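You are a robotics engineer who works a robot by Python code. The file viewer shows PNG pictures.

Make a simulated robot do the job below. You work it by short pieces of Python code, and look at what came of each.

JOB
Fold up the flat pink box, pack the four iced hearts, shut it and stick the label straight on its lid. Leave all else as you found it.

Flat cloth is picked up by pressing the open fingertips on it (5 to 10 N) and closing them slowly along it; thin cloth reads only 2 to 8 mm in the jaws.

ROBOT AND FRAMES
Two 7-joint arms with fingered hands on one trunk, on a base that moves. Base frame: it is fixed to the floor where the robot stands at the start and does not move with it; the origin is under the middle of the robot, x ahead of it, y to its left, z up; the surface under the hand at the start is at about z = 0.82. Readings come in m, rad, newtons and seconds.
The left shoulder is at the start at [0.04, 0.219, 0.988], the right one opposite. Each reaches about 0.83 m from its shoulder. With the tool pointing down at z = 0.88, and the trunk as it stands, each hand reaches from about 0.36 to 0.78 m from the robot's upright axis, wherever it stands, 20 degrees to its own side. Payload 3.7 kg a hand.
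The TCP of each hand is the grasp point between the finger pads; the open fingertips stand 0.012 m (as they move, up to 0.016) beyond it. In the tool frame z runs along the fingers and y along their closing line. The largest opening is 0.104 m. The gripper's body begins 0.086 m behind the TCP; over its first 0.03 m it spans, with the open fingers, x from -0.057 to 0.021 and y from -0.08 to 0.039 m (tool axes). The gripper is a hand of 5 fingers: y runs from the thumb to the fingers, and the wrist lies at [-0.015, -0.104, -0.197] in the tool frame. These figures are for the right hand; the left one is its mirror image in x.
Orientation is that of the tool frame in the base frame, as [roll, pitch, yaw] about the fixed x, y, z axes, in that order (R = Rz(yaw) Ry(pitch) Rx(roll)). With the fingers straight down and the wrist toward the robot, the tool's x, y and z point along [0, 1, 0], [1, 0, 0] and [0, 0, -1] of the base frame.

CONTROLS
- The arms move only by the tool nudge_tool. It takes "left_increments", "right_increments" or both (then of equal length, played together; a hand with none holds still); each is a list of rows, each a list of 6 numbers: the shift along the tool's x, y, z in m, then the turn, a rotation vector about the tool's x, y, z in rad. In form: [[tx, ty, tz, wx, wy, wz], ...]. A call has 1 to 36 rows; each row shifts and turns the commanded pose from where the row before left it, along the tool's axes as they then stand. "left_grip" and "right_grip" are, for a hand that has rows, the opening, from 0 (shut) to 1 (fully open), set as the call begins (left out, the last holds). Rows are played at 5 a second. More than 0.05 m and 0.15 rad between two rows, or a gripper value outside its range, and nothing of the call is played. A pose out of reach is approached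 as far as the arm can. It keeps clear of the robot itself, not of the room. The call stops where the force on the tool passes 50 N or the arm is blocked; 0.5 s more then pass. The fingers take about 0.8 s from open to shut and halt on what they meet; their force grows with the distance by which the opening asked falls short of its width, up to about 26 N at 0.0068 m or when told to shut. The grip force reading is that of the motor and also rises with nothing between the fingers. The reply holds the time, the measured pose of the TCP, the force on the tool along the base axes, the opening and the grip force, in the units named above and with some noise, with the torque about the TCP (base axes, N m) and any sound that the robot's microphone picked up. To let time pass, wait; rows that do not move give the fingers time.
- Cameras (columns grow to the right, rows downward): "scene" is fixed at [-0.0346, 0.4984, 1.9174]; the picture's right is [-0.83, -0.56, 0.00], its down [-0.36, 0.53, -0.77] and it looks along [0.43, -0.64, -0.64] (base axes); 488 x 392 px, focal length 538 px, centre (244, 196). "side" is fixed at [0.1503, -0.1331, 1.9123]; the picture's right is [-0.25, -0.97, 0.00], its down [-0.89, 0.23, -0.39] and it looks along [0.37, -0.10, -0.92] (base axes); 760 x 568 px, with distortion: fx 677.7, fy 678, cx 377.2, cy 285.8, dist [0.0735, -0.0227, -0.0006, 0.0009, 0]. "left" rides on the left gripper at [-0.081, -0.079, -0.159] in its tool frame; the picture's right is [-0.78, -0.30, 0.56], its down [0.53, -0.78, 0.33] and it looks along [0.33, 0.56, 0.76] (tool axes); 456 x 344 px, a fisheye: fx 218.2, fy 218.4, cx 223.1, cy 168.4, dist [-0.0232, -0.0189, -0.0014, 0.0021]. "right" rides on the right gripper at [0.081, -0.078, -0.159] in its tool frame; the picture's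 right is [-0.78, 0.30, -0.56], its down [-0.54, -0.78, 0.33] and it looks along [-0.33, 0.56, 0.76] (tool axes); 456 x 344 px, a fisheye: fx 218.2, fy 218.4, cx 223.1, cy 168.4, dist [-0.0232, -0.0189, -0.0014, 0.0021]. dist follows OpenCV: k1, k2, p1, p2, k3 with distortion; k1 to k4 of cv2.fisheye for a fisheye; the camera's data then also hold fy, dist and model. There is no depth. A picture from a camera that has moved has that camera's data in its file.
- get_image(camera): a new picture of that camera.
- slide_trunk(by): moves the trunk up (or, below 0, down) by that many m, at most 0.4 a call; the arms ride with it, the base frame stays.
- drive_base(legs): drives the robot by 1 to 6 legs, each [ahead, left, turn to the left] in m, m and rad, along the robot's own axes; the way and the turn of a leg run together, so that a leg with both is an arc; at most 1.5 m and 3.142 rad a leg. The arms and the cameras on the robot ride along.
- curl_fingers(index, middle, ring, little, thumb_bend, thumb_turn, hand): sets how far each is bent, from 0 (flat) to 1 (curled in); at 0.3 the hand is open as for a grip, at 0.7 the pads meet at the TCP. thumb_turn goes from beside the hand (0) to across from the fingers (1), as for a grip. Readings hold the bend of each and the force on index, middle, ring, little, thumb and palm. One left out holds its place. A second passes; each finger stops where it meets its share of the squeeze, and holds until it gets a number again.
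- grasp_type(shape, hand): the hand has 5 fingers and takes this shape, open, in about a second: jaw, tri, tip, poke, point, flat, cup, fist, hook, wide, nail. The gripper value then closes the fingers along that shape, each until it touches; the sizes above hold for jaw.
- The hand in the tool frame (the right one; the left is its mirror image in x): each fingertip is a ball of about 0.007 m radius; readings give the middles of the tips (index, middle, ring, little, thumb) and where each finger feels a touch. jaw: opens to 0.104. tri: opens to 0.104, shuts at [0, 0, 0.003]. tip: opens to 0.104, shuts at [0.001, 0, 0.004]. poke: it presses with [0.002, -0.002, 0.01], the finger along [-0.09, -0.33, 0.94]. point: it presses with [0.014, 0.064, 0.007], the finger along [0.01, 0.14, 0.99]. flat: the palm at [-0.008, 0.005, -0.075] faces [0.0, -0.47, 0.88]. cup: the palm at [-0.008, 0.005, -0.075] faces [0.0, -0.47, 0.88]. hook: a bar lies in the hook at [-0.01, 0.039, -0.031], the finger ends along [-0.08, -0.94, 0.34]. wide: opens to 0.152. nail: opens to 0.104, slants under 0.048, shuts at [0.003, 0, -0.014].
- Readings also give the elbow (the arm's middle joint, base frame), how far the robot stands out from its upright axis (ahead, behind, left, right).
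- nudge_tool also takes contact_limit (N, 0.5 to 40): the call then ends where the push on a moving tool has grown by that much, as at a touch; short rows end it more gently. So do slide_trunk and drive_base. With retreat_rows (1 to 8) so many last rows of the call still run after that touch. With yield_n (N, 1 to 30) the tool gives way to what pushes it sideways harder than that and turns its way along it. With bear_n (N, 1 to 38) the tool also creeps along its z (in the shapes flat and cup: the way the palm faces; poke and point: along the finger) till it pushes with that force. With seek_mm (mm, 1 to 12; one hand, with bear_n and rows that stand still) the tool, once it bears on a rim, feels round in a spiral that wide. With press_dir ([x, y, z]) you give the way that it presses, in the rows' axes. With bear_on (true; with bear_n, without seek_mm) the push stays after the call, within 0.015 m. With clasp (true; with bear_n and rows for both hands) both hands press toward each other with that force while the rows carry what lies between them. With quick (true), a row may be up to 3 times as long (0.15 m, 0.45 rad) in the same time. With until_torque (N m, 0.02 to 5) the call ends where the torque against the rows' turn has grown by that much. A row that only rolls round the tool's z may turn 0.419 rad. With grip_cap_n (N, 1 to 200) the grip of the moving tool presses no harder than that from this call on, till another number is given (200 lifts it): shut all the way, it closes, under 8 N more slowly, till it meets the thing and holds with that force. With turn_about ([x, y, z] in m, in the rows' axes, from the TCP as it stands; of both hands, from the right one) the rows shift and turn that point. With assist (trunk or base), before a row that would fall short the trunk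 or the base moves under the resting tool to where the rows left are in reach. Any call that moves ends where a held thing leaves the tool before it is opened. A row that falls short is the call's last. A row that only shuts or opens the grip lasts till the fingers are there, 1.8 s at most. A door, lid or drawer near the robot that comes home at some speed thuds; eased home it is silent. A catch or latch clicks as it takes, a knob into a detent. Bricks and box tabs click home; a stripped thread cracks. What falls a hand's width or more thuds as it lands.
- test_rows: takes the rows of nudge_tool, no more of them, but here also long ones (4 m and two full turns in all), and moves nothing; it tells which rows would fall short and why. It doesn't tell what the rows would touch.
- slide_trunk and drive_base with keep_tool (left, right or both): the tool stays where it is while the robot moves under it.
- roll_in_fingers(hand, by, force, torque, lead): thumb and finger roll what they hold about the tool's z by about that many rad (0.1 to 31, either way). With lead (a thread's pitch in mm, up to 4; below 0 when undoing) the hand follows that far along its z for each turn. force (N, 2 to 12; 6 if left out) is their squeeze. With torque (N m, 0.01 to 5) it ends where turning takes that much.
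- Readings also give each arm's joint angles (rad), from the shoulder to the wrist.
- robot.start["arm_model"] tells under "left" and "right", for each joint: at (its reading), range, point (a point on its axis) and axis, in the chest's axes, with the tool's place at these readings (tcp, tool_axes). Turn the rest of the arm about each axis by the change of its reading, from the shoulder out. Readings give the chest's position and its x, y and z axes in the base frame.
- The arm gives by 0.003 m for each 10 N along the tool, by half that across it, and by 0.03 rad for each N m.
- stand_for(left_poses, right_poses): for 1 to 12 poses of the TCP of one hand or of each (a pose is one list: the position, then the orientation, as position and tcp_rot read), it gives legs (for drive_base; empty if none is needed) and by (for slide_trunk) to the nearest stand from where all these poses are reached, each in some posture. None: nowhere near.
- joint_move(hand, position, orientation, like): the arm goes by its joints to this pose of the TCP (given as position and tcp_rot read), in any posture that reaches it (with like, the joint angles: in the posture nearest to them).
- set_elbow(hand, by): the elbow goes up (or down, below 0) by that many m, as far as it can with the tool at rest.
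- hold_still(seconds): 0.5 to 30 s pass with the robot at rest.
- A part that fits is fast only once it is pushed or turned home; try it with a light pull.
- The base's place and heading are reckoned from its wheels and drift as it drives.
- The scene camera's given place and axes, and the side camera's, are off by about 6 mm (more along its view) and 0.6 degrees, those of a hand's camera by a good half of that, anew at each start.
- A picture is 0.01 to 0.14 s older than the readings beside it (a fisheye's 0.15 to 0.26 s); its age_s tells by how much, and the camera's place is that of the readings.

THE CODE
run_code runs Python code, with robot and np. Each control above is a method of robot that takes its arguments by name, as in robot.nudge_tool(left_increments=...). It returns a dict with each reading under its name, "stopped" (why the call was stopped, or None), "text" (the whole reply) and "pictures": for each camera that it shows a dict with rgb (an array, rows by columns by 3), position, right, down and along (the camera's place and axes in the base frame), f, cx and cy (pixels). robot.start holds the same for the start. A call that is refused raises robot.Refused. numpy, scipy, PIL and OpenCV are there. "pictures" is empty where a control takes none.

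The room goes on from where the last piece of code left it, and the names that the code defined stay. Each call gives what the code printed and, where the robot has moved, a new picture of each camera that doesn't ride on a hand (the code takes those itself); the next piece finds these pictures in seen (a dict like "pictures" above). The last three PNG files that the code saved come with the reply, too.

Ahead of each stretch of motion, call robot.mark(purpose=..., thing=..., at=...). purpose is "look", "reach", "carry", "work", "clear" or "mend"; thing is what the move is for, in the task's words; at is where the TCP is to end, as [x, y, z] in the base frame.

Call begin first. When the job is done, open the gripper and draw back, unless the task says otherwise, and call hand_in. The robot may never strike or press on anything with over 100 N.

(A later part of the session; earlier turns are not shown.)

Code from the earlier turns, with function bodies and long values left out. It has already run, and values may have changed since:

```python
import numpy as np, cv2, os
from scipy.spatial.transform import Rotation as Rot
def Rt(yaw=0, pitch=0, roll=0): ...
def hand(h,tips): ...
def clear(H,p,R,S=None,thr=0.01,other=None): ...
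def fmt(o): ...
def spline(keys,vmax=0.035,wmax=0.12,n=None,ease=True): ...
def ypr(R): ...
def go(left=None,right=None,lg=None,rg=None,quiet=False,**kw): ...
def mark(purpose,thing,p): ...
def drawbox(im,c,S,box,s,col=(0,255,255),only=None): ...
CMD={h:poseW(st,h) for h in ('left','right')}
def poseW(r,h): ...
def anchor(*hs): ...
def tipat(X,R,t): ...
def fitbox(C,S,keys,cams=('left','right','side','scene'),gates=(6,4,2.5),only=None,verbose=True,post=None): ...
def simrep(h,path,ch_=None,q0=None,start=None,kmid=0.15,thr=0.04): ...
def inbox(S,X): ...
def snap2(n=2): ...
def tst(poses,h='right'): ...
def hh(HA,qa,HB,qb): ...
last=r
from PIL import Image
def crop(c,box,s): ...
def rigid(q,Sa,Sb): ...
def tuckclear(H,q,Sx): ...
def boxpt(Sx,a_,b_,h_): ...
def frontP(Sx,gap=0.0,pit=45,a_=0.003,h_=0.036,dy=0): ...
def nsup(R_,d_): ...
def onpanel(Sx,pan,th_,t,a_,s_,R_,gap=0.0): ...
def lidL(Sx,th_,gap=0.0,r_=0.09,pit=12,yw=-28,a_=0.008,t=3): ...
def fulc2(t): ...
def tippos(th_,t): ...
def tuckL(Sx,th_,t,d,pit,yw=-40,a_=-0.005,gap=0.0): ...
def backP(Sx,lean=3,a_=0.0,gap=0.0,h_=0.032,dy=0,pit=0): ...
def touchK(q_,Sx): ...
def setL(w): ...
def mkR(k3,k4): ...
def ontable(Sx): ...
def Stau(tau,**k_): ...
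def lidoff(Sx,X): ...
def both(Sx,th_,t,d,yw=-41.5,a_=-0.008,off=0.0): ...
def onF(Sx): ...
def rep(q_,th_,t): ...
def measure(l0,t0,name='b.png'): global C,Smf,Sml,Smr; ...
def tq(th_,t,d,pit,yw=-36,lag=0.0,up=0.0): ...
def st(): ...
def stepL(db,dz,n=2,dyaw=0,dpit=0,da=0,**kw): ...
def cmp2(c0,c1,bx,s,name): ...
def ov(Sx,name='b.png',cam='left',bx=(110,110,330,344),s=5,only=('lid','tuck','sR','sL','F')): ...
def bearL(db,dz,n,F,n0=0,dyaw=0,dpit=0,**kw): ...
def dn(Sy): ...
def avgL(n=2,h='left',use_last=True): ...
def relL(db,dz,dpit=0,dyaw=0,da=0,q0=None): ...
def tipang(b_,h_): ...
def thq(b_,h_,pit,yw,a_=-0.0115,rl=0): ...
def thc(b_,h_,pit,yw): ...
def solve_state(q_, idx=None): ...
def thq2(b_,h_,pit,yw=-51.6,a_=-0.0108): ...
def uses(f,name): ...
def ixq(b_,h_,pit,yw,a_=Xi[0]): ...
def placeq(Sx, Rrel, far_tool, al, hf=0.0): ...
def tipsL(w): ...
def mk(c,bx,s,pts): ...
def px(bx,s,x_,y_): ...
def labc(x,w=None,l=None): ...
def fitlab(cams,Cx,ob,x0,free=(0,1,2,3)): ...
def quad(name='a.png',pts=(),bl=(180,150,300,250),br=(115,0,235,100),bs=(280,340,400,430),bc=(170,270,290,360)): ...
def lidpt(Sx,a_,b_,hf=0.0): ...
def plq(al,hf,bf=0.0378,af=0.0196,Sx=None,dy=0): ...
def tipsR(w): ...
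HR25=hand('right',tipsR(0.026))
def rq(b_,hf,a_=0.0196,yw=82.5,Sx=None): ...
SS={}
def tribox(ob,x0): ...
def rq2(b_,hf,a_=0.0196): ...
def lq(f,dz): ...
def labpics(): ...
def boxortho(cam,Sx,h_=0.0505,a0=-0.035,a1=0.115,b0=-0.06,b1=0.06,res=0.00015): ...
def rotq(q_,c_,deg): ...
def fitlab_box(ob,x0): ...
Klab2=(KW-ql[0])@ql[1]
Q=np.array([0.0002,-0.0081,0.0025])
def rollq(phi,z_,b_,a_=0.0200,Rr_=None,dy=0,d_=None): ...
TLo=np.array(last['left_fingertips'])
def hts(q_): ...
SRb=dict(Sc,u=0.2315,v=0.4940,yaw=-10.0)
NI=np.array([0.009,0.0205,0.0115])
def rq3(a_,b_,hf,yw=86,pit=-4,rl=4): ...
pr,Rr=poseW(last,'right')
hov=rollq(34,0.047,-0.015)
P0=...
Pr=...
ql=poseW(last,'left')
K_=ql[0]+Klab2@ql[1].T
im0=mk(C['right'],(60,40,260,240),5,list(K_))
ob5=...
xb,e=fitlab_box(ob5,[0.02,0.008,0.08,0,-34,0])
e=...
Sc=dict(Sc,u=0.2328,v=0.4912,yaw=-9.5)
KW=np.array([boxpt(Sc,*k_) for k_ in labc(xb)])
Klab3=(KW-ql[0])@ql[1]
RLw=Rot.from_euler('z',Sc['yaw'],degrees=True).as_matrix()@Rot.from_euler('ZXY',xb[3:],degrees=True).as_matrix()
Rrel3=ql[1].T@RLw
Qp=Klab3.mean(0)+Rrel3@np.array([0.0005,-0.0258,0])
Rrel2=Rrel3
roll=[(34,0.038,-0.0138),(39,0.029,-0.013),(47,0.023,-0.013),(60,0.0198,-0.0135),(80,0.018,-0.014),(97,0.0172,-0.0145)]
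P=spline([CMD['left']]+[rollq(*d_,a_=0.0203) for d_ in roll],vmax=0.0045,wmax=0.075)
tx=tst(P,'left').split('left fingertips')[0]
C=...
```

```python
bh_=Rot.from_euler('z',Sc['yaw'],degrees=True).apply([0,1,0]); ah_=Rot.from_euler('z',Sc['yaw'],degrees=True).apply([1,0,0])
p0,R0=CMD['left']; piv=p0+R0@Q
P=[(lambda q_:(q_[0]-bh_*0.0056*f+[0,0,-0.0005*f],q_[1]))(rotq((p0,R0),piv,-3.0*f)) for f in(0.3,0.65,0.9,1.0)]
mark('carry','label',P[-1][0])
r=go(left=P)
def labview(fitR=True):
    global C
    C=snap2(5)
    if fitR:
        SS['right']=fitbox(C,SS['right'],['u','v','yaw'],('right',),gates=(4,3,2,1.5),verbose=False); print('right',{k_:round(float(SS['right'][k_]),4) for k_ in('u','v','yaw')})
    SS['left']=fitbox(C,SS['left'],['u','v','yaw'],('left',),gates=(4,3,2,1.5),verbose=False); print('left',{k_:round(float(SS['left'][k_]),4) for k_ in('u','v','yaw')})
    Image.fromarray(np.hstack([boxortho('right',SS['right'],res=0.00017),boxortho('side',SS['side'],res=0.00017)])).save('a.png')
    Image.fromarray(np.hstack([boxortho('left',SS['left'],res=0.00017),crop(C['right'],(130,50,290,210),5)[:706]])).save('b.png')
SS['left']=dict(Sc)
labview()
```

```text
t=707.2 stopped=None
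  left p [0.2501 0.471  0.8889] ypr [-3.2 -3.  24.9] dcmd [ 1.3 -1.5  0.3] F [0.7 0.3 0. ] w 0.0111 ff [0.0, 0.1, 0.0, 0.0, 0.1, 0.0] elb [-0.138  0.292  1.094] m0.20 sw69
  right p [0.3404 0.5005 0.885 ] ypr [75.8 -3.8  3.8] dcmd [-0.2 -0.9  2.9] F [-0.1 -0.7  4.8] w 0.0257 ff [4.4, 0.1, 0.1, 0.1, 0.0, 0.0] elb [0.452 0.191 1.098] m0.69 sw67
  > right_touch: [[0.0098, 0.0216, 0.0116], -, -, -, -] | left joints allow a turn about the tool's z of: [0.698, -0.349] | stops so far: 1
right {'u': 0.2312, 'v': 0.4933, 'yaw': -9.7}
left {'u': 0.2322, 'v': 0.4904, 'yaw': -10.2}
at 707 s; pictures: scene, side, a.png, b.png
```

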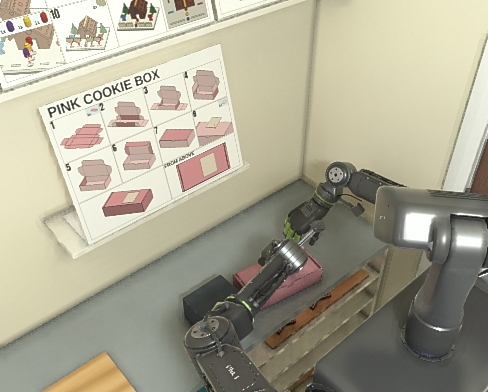

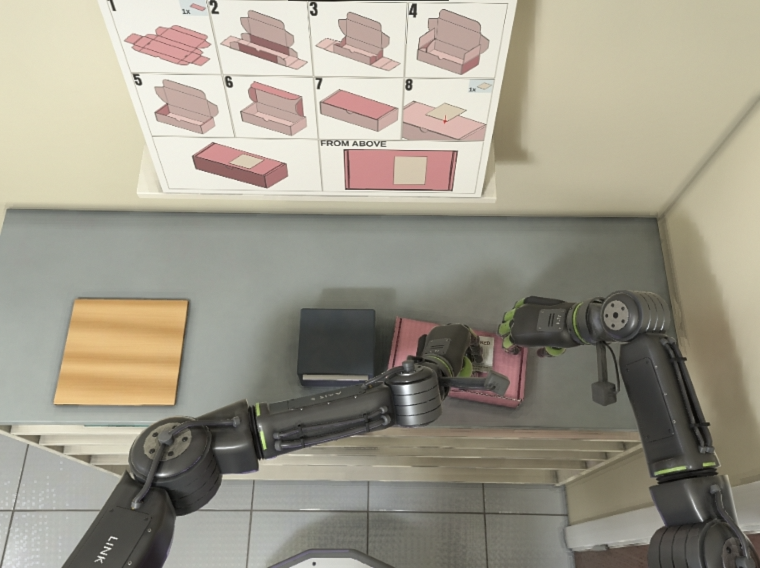

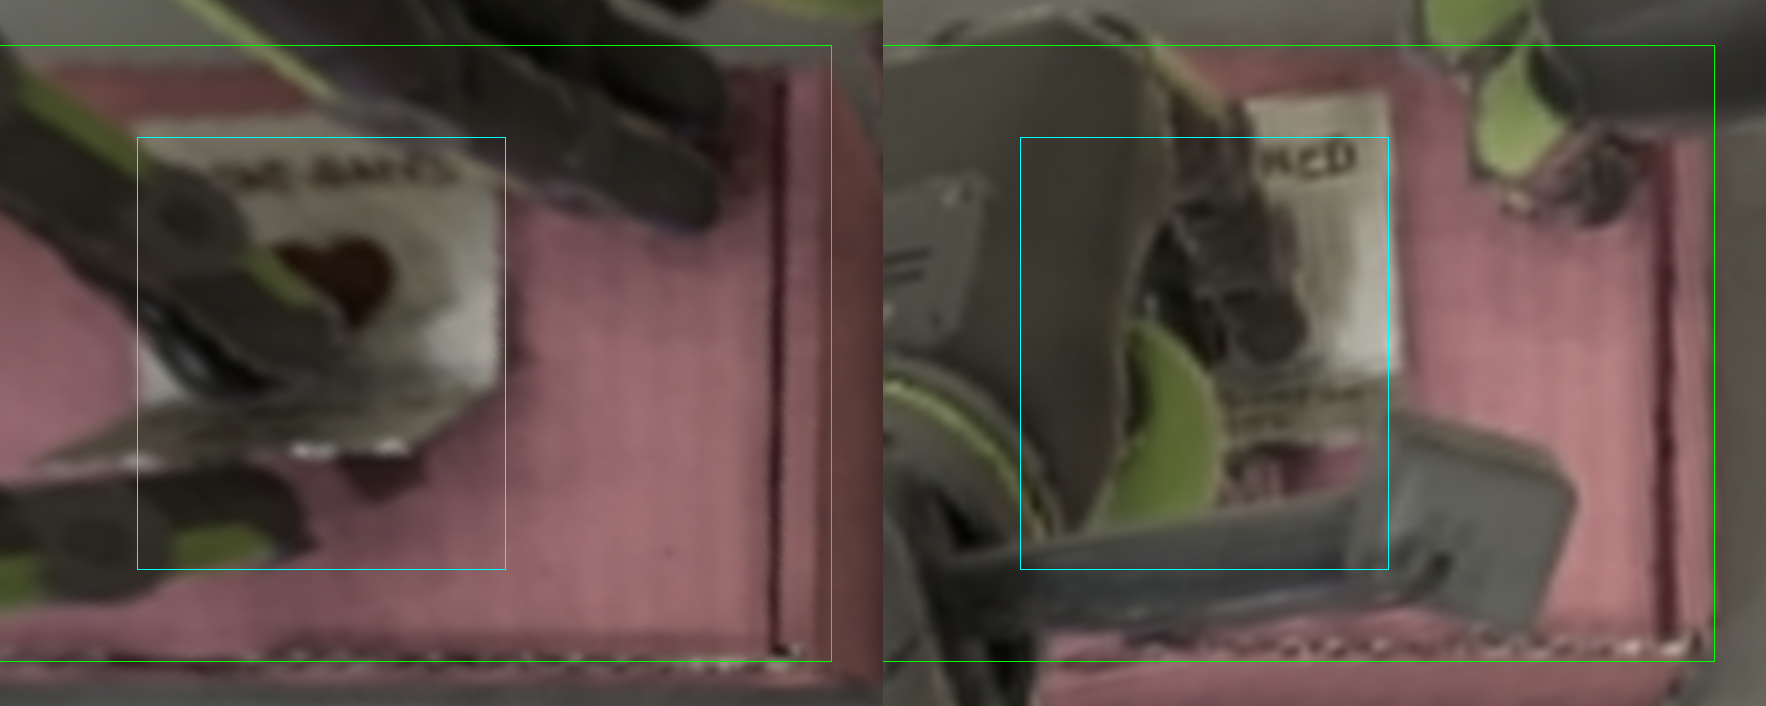

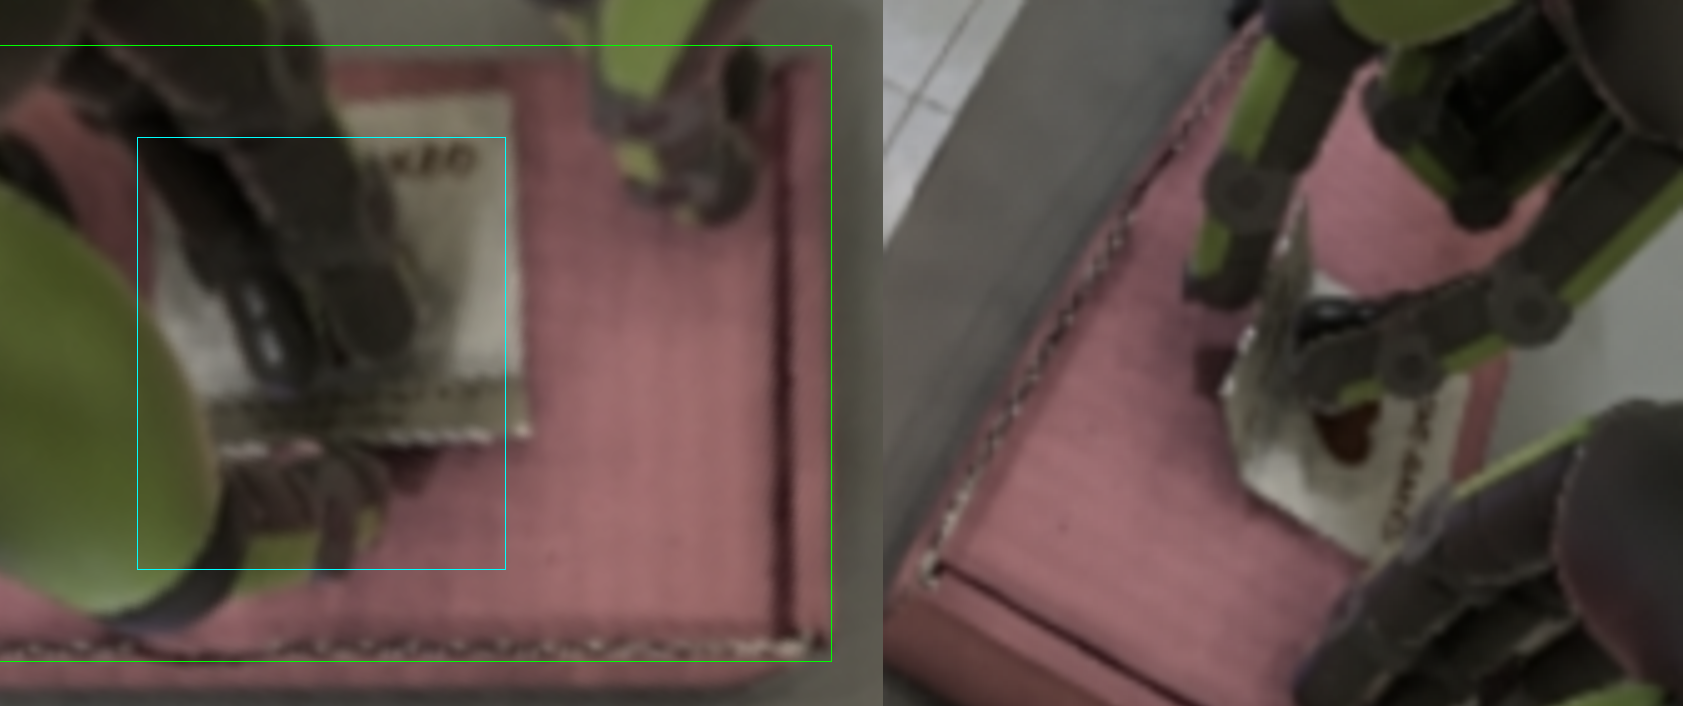

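```python
SL=dict(Sc,u=0.2322,v=0.4904,yaw=-10.0)
ql=poseW(last,'left'); TLo=np.array(last['left_fingertips']); HLo=hand('left',TLo)
MV=np.array([0.0083,0.0125,0.0035])+np.array([.005,.001,.0075])
print('middle now',inbox(SL,ql[0]+ql[1]@MV).round(4),round(1000*lidoff(SL,ql[0]+ql[1]@MV),1))
LC=np.array([0.0222,0.0062]); LY=np.radians(2.8)
def labxy(x_,y_): return LC+np.array([x_*np.cos(LY)-y_*np.sin(LY),x_*np.sin(LY)+y_*np.cos(LY)])
Rw=Rt(-5,-8,24)
def wq(x_,y_,hf=0.0,R_=None): return tipat(lidpt(SL,*labxy(x_,y_),hf),Rw if R_ is None else R_,MV)
qRh=poseW(last,'right'); NI=np.array([0.010,0.021,0.0118]); Xn=qRh[0]+qRh[1]@NI; y_,p_,r_=ypr(qRh[1])
VT=TLo[4]+np.array([[-.003,-.003,.010],[.005,-.003,.009]]); VI=TLo[0]+np.array([[.005,.001,.0075]]); VM=MV[None]
for dp in(0,12,18):
    qr=tipat(Xn,Rt(y_,p_+dp,r_),NI)
    print(dp,[hh(HR25,qr,HLo,wq(x_,y2))[0] for x_,y2 in[(0.0265,0.0315),(0.0265,0.01),(0.0265,-0.01),(0.0265,-0.0315)]],fmt(clear(HR25,*qr,SRb,0.008)),tst([qr],'right')[:22]); _=simrep('right',[qr])
pts=[(0,-0.0315),(-0.0265,-0.0315),(-0.0265,0.0315),(0.0265,0.0315),(0.0265,-0.0315),(0,0)]
for p_2 in pts: q_=wq(*p_2); print(p_2,hts(q_),fmt(clear(HLo,*q_,SL,0.008)))
print(tst([wq(*p_2) for p_2 in pts],'left').split('left fingertips')[0])
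```

```text
middle now [ 0.0123 -0.004   0.0521] 3.9
0 [np.float64(-10.1), np.float64(-15.5), np.float64(-11.6), np.float64(1.6)] K/ring:8 lid/index:2 lid/middle:3 lid/ring:8 wR/index:7 wR/middle:7 every row is in reach

right margin 0.56@0 links:  | end elbow [0.432 0.187 1.068] q [ 0.74  0.77 -0.52  1.19  1.44 -1.45 -1.28]
12 [np.float64(-2.0), np.float64(-9.3), np.float64(-2.9), np.float64(5.0)] K/ring:8 iR/index:8 iR/middle:7 lid/index:2 lid/middle:3 lid/ring:8 sR/index:8 sR/middle:7 wR/index:6 wR/middle:5 every row is in reach

right margin 0.55@0 links:  | end elbow [0.428 0.181 1.057] q [ 0.69  0.75 -0.39  1.06  1.59 -1.46 -1.47]
18 [np.float64(0.7), np.float64(-4.8), np.float64(0.9), np.float64(7.7)] K/ring:8 iR/index:7 iR/middle:7 lid/index:2 lid/middle:3 lid/ring:8 sR/index:7 sR/middle:7 wR/index:5 wR/middle:5 every row is in reach

right margin 0.52@0 links:  | end elbow [0.423 0.182 1.052] q [ 0.68  0.73 -0.33  0.98  1.66 -1.49 -1.56]
(0, -0.0315) [np.float64(6.3), np.float64(0.0), np.float64(7.2)] F/thumb:6 lid/middle:1
(-0.0265, -0.0315) [np.float64(6.3), np.float64(0.0), np.float64(7.2)] F/thumb:6 lid/middle:1
(-0.0265, 0.0315) [np.float64(6.3), np.float64(0.0), np.float64(7.2)] K/middle:6 lid/middle:1
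(0.0265, 0.0315) [np.float64(6.3), np.float64(0.0), np.float64(7.2)] K/middle:5 lid/middle:1
(0.0265, -0.0315) [np.float64(6.3), np.float64(0.0), np.float64(7.2)] F/thumb:6 lid/middle:1
(0, 0) [np.float64(6.3), np.float64(0.0), np.float64(7.2)] lid/middle:1
left hand would fall short: row 4 (row 4: the arm would meet the robot's body; short by 0.02 m and 0.0 rad; another posture of the arm reaches the last pose; with assist the robot looks for a place from which the rows are in reach)
at 707 s; pictures: scene, side
```

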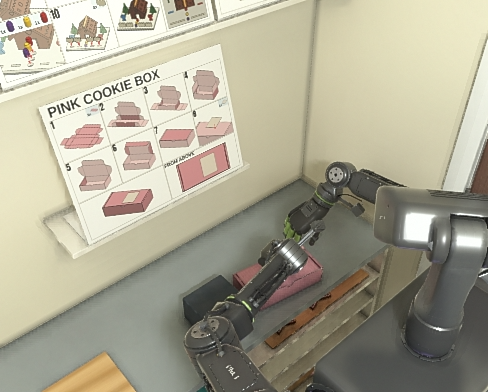

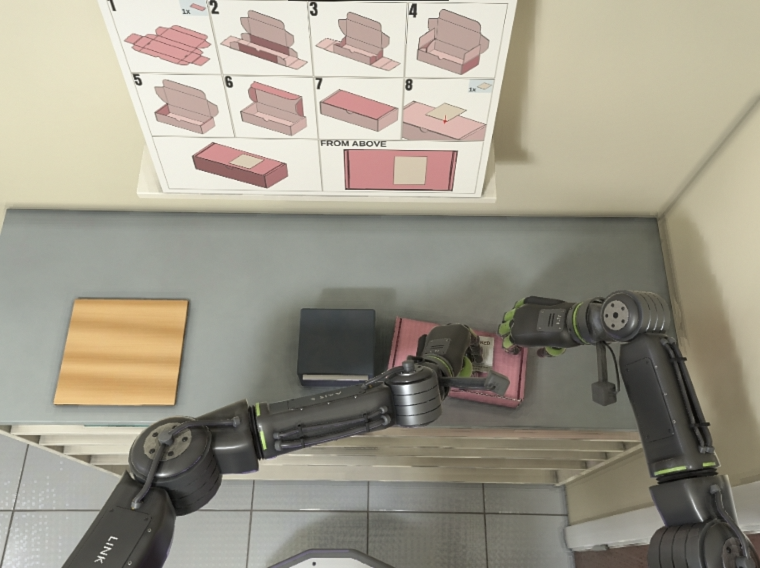

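```python
p0,R0=CMD['left']; X0=p0+R0@MV; y_,p_,r_=ypr(R0)
P=[tipat(X0+[0,0,-0.001*k],Rt(y_-0.6*k,p_-1.6*k,r_),MV) for k in(1,2,3)]
X1=P[-1][0]+P[-1][1]@MV; Xa=ql[0]+ql[1]@MV
dX=lidpt(SL,*labxy(-0.005,-0.0318))-lidpt(SL,*inbox(SL,Xa)[:2])
P+=[P[-1]]+[tipat(X1+dX*f,P[-1][1],MV) for f in(0.12,0.3,0.5,0.7,0.88,1.0)]
print(dX.round(4),tst(P,'left').split('left fingertips')[0])
mark('work','label',P[-1][0])
r=go(left=P,bear_n=5,press_dir=[float(x) for x in P[-1][1].T@np.array([0,0,-1.0])])
ql=poseW(last,'left')
if last.get('left_touch'): print([None if t_ is None else (inbox(SL,ql[0]+ql[1]@np.array(t_)).round(4),round(1000*lidoff(SL,ql[0]+ql[1]@np.array(t_)),1)) for t_ in last['left_touch']])
labview()
```

```text
[ 0.0025 -0.0226 -0.0008] every row is in reach

t=710.0 stopped=None
  left p [0.2506 0.454  0.8882] ypr [-5.2 -7.  24.8] dcmd [0.1 3.3 2.4] F [-0.   5.5  4.8] w 0.0122 ff [0.0, 9.0, 0.1, 0.0, 0.0, 0.0] elb [-0.142  0.295  1.094] m0.21 sw67
  right p [0.3403 0.5    0.8848] ypr [75.9 -3.8  3.7] dcmd [-0.3 -1.5  2.7] F [ 0.6 -1.9  5.4] w 0.0261 ff [5.4, 0.0, 0.0, 0.1, 0.0, 0.1] elb [0.449 0.191 1.101] m0.69 sw67
  > left_touch: [-, [0.0121, 0.0138, 0.0124], -, -, -] | right_touch: [[0.0103, 0.0214, 0.0122], -, -, -, -] | left joints allow a turn about the tool's z of: [0.698, -0.349] | stops so far: 1
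[None, (array([ 0.0183, -0.0209,  0.0498]), np.float64(2.2)), None, None, None]
right {'u': 0.2321, 'v': 0.4917, 'yaw': -10.2}
left {'u': 0.2358, 'v': 0.4876, 'yaw': -7.1}
at 710 s; pictures: scene, side, a.png, b.png
```

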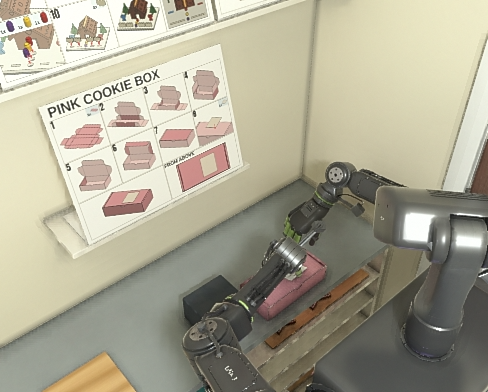

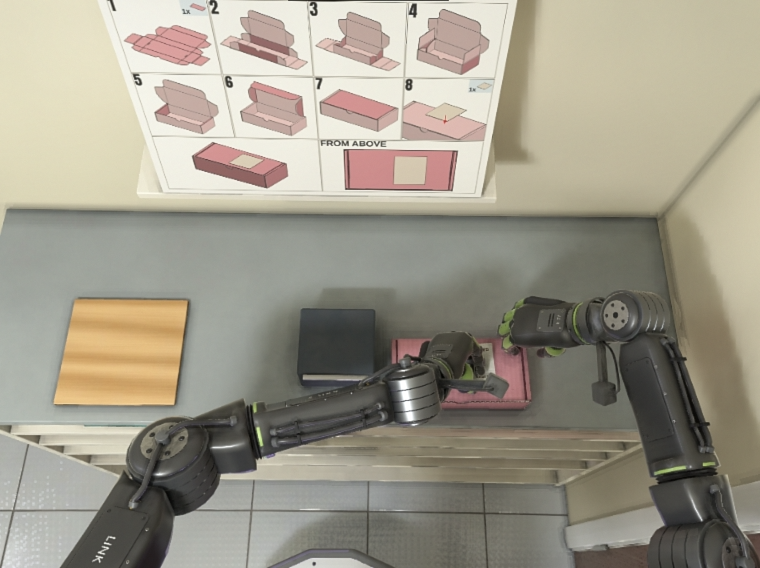

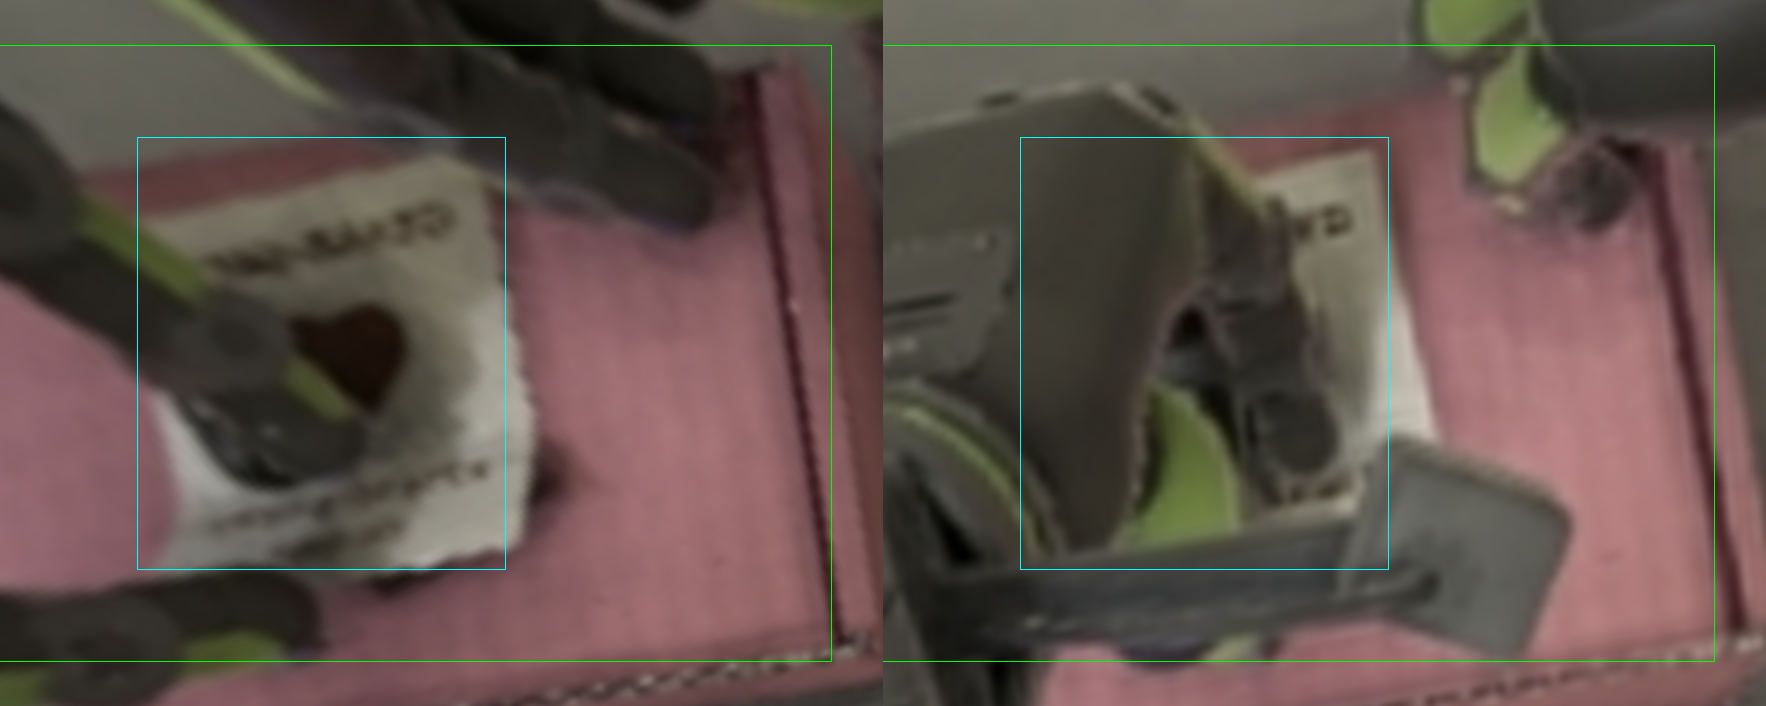

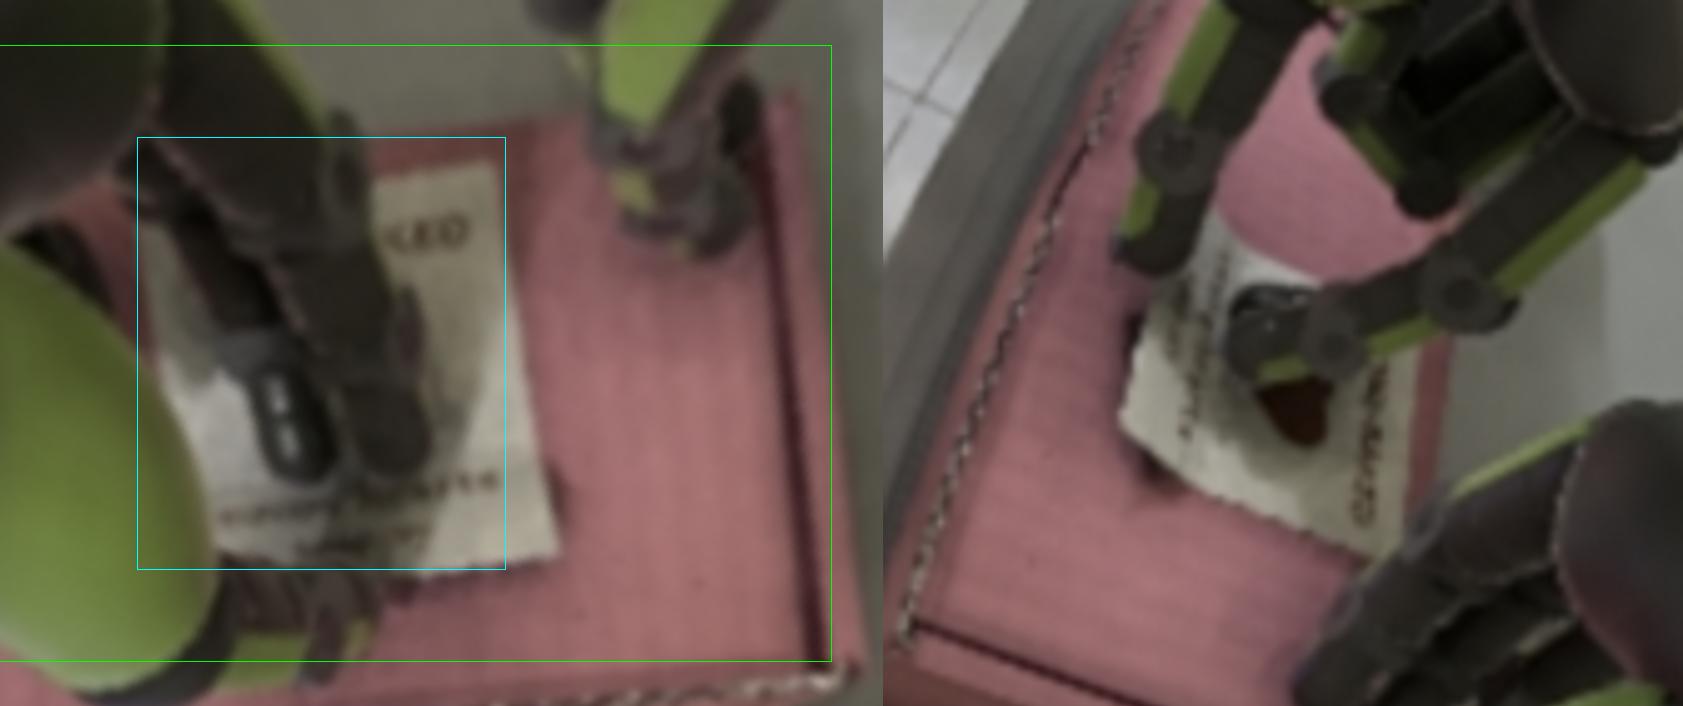

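```python
for cam,s0 in [('right',dict(Sc,u=0.2355,v=0.479,yaw=-1.3)),('side',dict(Sc,u=0.2375,v=0.4765,yaw=-0.8)),('left',dict(Sc,u=0.2365,v=0.4765,yaw=-1.3))]:
    SS[cam]=fitbox(C,s0,['u','v','yaw'],(cam,),gates=(6,4,3,2),verbose=False); print(cam,{k_:round(float(SS[cam][k_]),4) for k_ in('u','v','yaw')})
SS['side']=dict(SS['side'],u=SS['side']['u']-0.0013)
C=snap2(8)
Image.fromarray(np.hstack([boxortho('right',SS['right'],res=0.00017),boxortho('left',SS['left'],res=0.00017)])).save('a.png')
Image.fromarray(np.hstack([crop(C['right'],(150,70,250,170),9),crop(C['left'],(190,180,290,280),9)])).save('b.png')
```

```text
right {'u': 0.2353, 'v': 0.4756, 'yaw': -0.8}
side {'u': 0.2388, 'v': 0.4718, 'yaw': 1.2}
left {'u': 0.235, 'v': 0.4716, 'yaw': -1.5}
at 710 s; pictures: a.png, b.png
```

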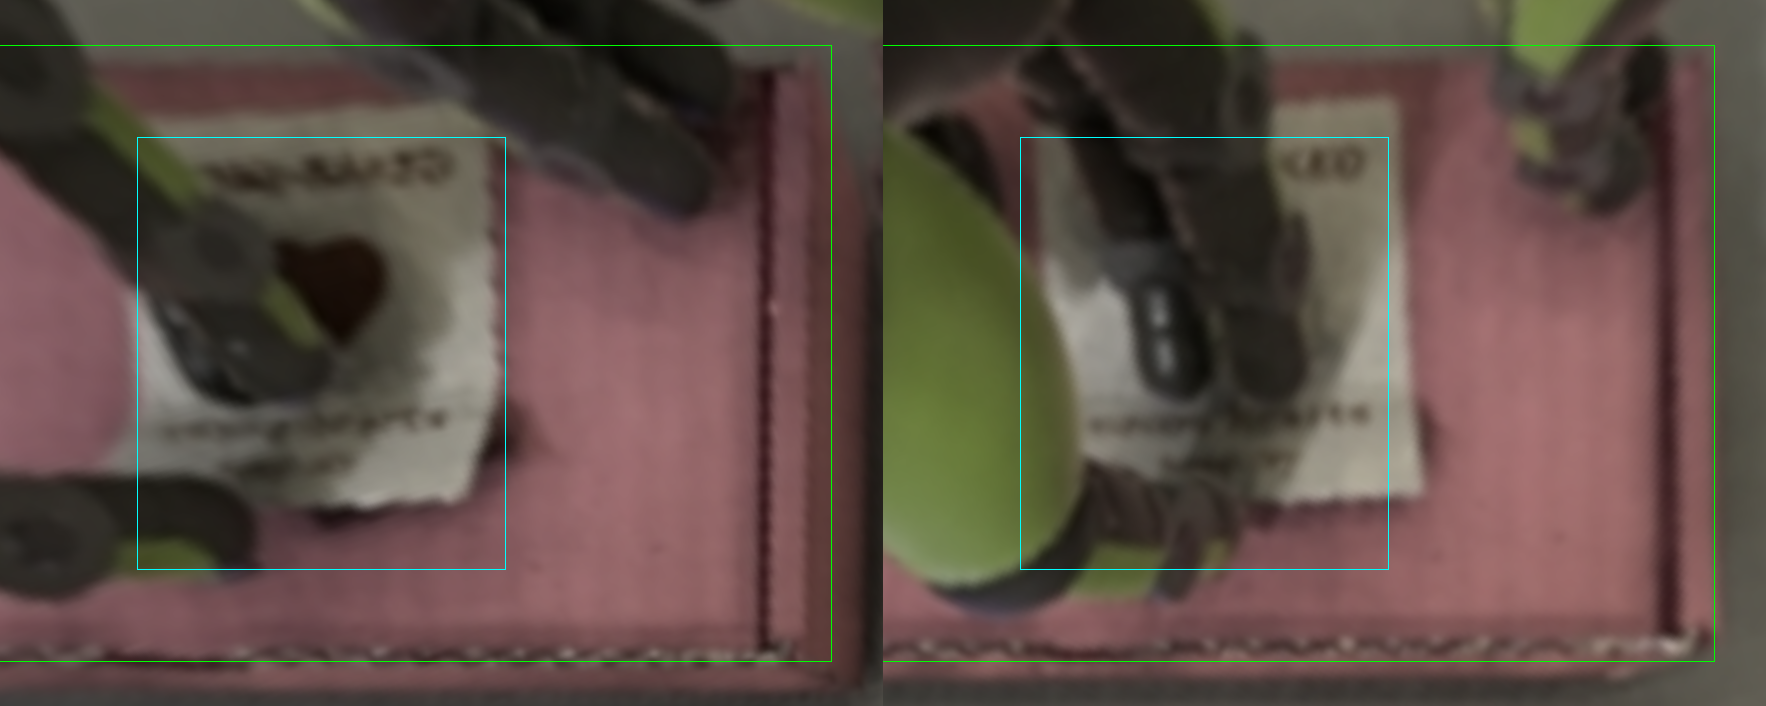

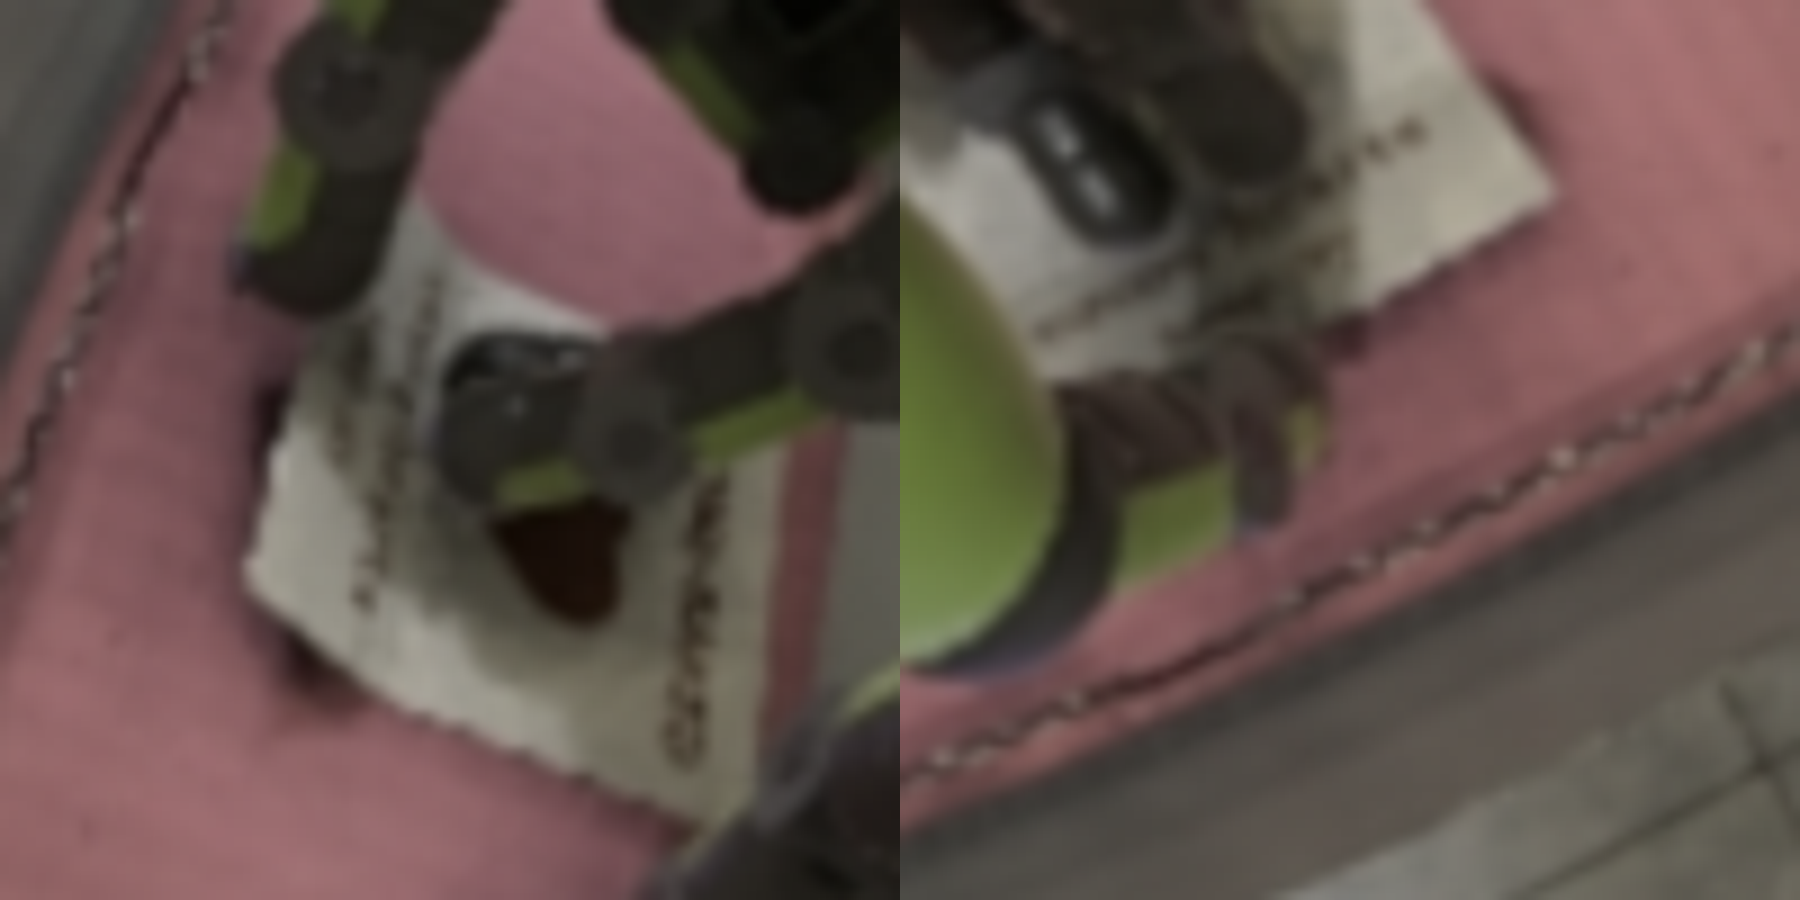

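```python
SRb=dict(SS['right']); qRh=poseW(last,'right'); print('right touch',inbox(SRb,qRh[0]+qRh[1]@np.array(last['right_touch'][0])).round(4),lidoff(SRb,qRh[0]+qRh[1]@np.array(last['right_touch'][0])))
anchor('left')
Sc=dict(Sc,u=0.2358,v=0.4730,yaw=-0.3)
bh_=Rot.from_euler('z',Sc['yaw'],degrees=True).apply([0,1,0])
p0,R0=CMD['left']
keysL=[(p0+bh_*0.003,R0),(p0+bh_*0.0035+[0,0,0.012],R0),(p0+np.array([-0.03,-0.015,0.045]),Rt(-10,0,22)),(np.array([0.09,0.385,0.985]),Rt(-18,15,12)),(np.array([-0.05,0.35,1.0]),Rt(-20,22,0))]
P=[(p0+bh_*0.002,R0),keysL[0],(p0+bh_*0.0033+[0,0,0.004],R0),keysL[1]]+spline(keysL[1:],vmax=0.04,wmax=0.1)
LCr=np.array([0.018,0.004]); LY=np.radians(3.0); DB=np.array([-0.0015,0.0205,0.012])
def labr(x_,y_): return LCr+np.array([x_*np.cos(LY)-y_*np.sin(LY),x_*np.sin(LY)+y_*np.cos(LY)])
def dq(x_,y_,hf,rl=0.0): return tipat(lidpt(SRb,*labr(x_,y_),hf),Rt(SRb['yaw']+90,-11,rl),DB)
pr,Rr=CMD['right']
Pr=[(pr,Rr)]*5; Pr+=spline([(pr,Rr),(pr+np.array([-0.002,0,0.016]),Rr),dq(0.02,0.0,0.016),dq(0.0,-0.002,0.008)],n=len(P)-5)
print(len(P),tst(P,'left').split('left fingertips')[0],tst(Pr,'right').split('right fingertips')[0])
print([float(hh(HR25,qr,HLo,q_)[0]) for q_,qr in zip(P,Pr)]); print([fmt(clear(HLo,*q_,Sc,0.012)) for q_ in P])
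for x_,y2 in[(0.025,-0.022),(0.025,0.022),(-0.025,0.022),(-0.025,-0.022)]:
    q_=dq(x_,y2,0); print(fmt(clear(HR25,*q_,SRb,0.01)),tst([q_],'right')[:25]); _=simrep('right',[q_])
```

```text
right touch [0.0825 0.0214 0.05  ] 0.000908961849690387
14 left hand would fall short: row 14 (row 14: joint 4 at its end (1 is at the shoulder); short by 0.018 m and 0.035 rad; the last pose is in reach with the trunk moved by -0.2 m; with assist the robot looks for a place from which the rows are in reach)
 every row is in reach

[24.8, 24.5, 24.7, 25.8, 39.3, 67.3, 97.4, 128.6, 157.5, 182.6, 206.6, 232.3, 258.5, 271.2]
['lid/index:10 lid/middle:2 lid/thumb:11', 'lid/index:10 lid/middle:2 lid/thumb:11', 'lid/middle:6', '', '', '', '', '', '', '', '', '', '', '']
lid/index:1 lid/middle:1 lid/ring:4 lid/thumb:9 every row is in reach
rig
right margin 0.44@0 links:  | end elbow [0.431 0.187 1.068] q [ 0.75  0.78 -0.64  1.4   1.41 -1.56 -1.23]
K/middle:9 K/ring:4 lid/index:1 lid/middle:1 lid/ring:4 lid/thumb:9 every row is in reach
rig
right margin 0.41@0 links:  | end elbow [0.4   0.225 1.074] q [ 0.87  0.65 -0.65  1.16  1.34 -1.6  -1.33]
K/ring:4 lid/index:1 lid/middle:1 lid/ring:4 lid/thumb:9 every row is in reach
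rig
right margin 0.44@0 links:  | end elbow [0.387 0.231 1.066] q [ 0.86  0.6  -0.7   1.24  1.32 -1.57 -1.21]
lid/index:1 lid/middle:1 lid/ring:4 lid/thumb:9 every row is in reach
rig
right margin 0.47@0 links:  | end elbow [0.417 0.197 1.06 ] q [ 0.76  0.72 -0.7   1.47  1.37 -1.54 -1.11]
at 710 s; pictures: scene, side
```

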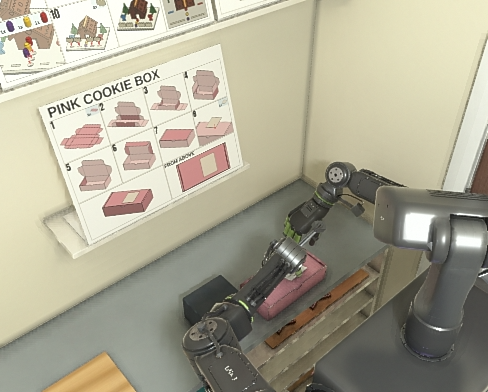

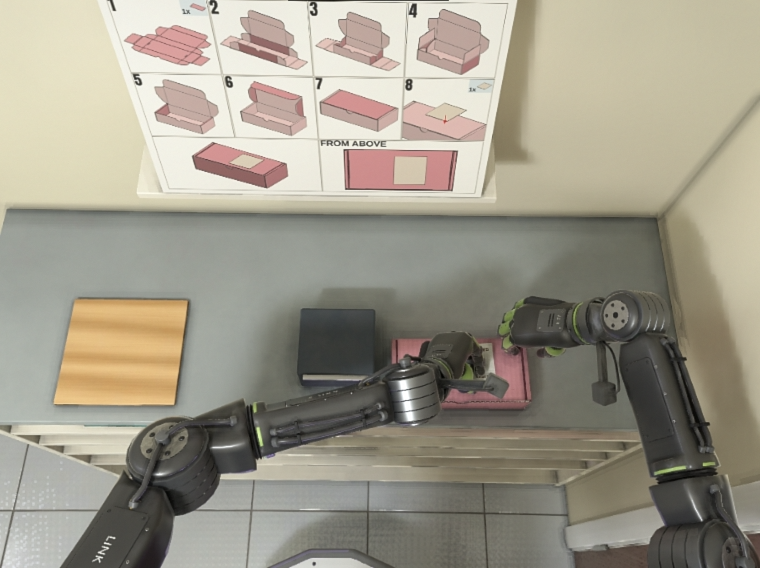

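```python
LCr=np.array([0.018,0.0012])
keysL=[(p0+bh_*0.0035+[0,0,0.012],R0),(p0+np.array([-0.03,-0.012,0.045]),Rt(-10,0,22)),(np.array([0.11,0.40,0.972]),Rt(-22,18,12)),(np.array([0.0,0.385,0.975]),Rt(-30,36,0))]
P=[(p0+bh_*0.002,R0),(p0+bh_*0.003,R0),(p0+bh_*0.0033+[0,0,0.004],R0),keysL[0]]+spline(keysL,vmax=0.04,wmax=0.11)
Pr=[(pr,Rr)]*5; Pr+=spline([(pr,Rr),(pr+np.array([-0.002,0,0.016]),Rr),dq(0.025,0.003,0.016),dq(0.008,0.0,0.008)],n=len(P)-5)
tx=tst(P,'left').split('left fingertips')[0]; print(len(P),tx,[float(hh(HR25,qr,HLo,q_)[0]) for q_,qr in zip(P,Pr)],[fmt(clear(HLo,*q_,Sc,0.012)) for q_ in P[3:]])
if tx.startswith('every'):
    mark('clear','label',P[-1][0])
    r=go(left=P,right=Pr)
    C=snap2(6)
    for cam,s0 in [('right',SS['right']),('side',dict(Sc,u=0.237,v=0.473,yaw=0))]:
        SS[cam]=fitbox(C,s0,['u','v','yaw'],(cam,),gates=(6,4,3,2),verbose=False); print(cam,{k_:round(float(SS[cam][k_]),4) for k_ in('u','v','yaw')})
    SS['side']=dict(SS['side'],u=SS['side']['u']-0.0013)
    Image.fromarray(np.hstack([boxortho('right',SS['right'],res=0.00017),boxortho('side',SS['side'],res=0.00017)])).save('a.png')
    Image.fromarray(np.hstack([crop(C['left'],(226,100,456,300),4),crop(C['right'],(80,110,300,310),4)])).save('b.png')
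    qRh=poseW(last,'right'); print([inbox(SS['right'],qRh[0]+qRh[1]@np.array(t_)).round(4) for t_ in last['right_fingertips']])
```

```text
14 every row is in reach
 [24.8, 24.5, 24.7, 25.8, 39.6, 66.8, 94.8, 122.6, 146.6, 165.0, 181.4, 197.8, 213.3, 220.0] ['', '', '', '', '', '', '', '', '', '', '']
t=714.2 stopped=None
  left p [0.0013 0.3844 0.9714] ypr [-30.2  35.6   0.3] dcmd [ 1.3 -0.6 -3.6] F [ 0.8  0.2 -0.6] w 0.0115 ff [0.1, 0.0, 0.0, 0.1, 0.0, 0.1] elb [-0.399  0.263  1.13 ] m0.17 sw88
  right p [0.2792 0.4755 0.8929] ypr [ 89.1 -10.7  -0.1] dcmd [0.1 1.1 0.3] F [ 0.1 -0.1 -0.4] w 0.026 ff [0.0, 0.1, 0.0, 0.0, 0.0, 0.1] elb [0.432 0.212 1.1  ] m0.56 sw68
  > left joints allow a turn about the tool's z of: [3.491, -1.571] | right joints allow a turn about the tool's z of: [3.665, -1.92] | stops so far: 1
right {'u': 0.2349, 'v': 0.4749, 'yaw': -0.6}
side {'u': 0.2363, 'v': 0.4755, 'yaw': -2.9}
[array([ 0.025 , -0.0045,  0.0651]), array([0.0257, 0.0116, 0.0643]), array([0.0243, 0.0293, 0.067 ]), array([0.0201, 0.0446, 0.0797]), array([0.0658, 0.0012, 0.0729])]
at 714 s; pictures: scene, side, a.png, b.png
```

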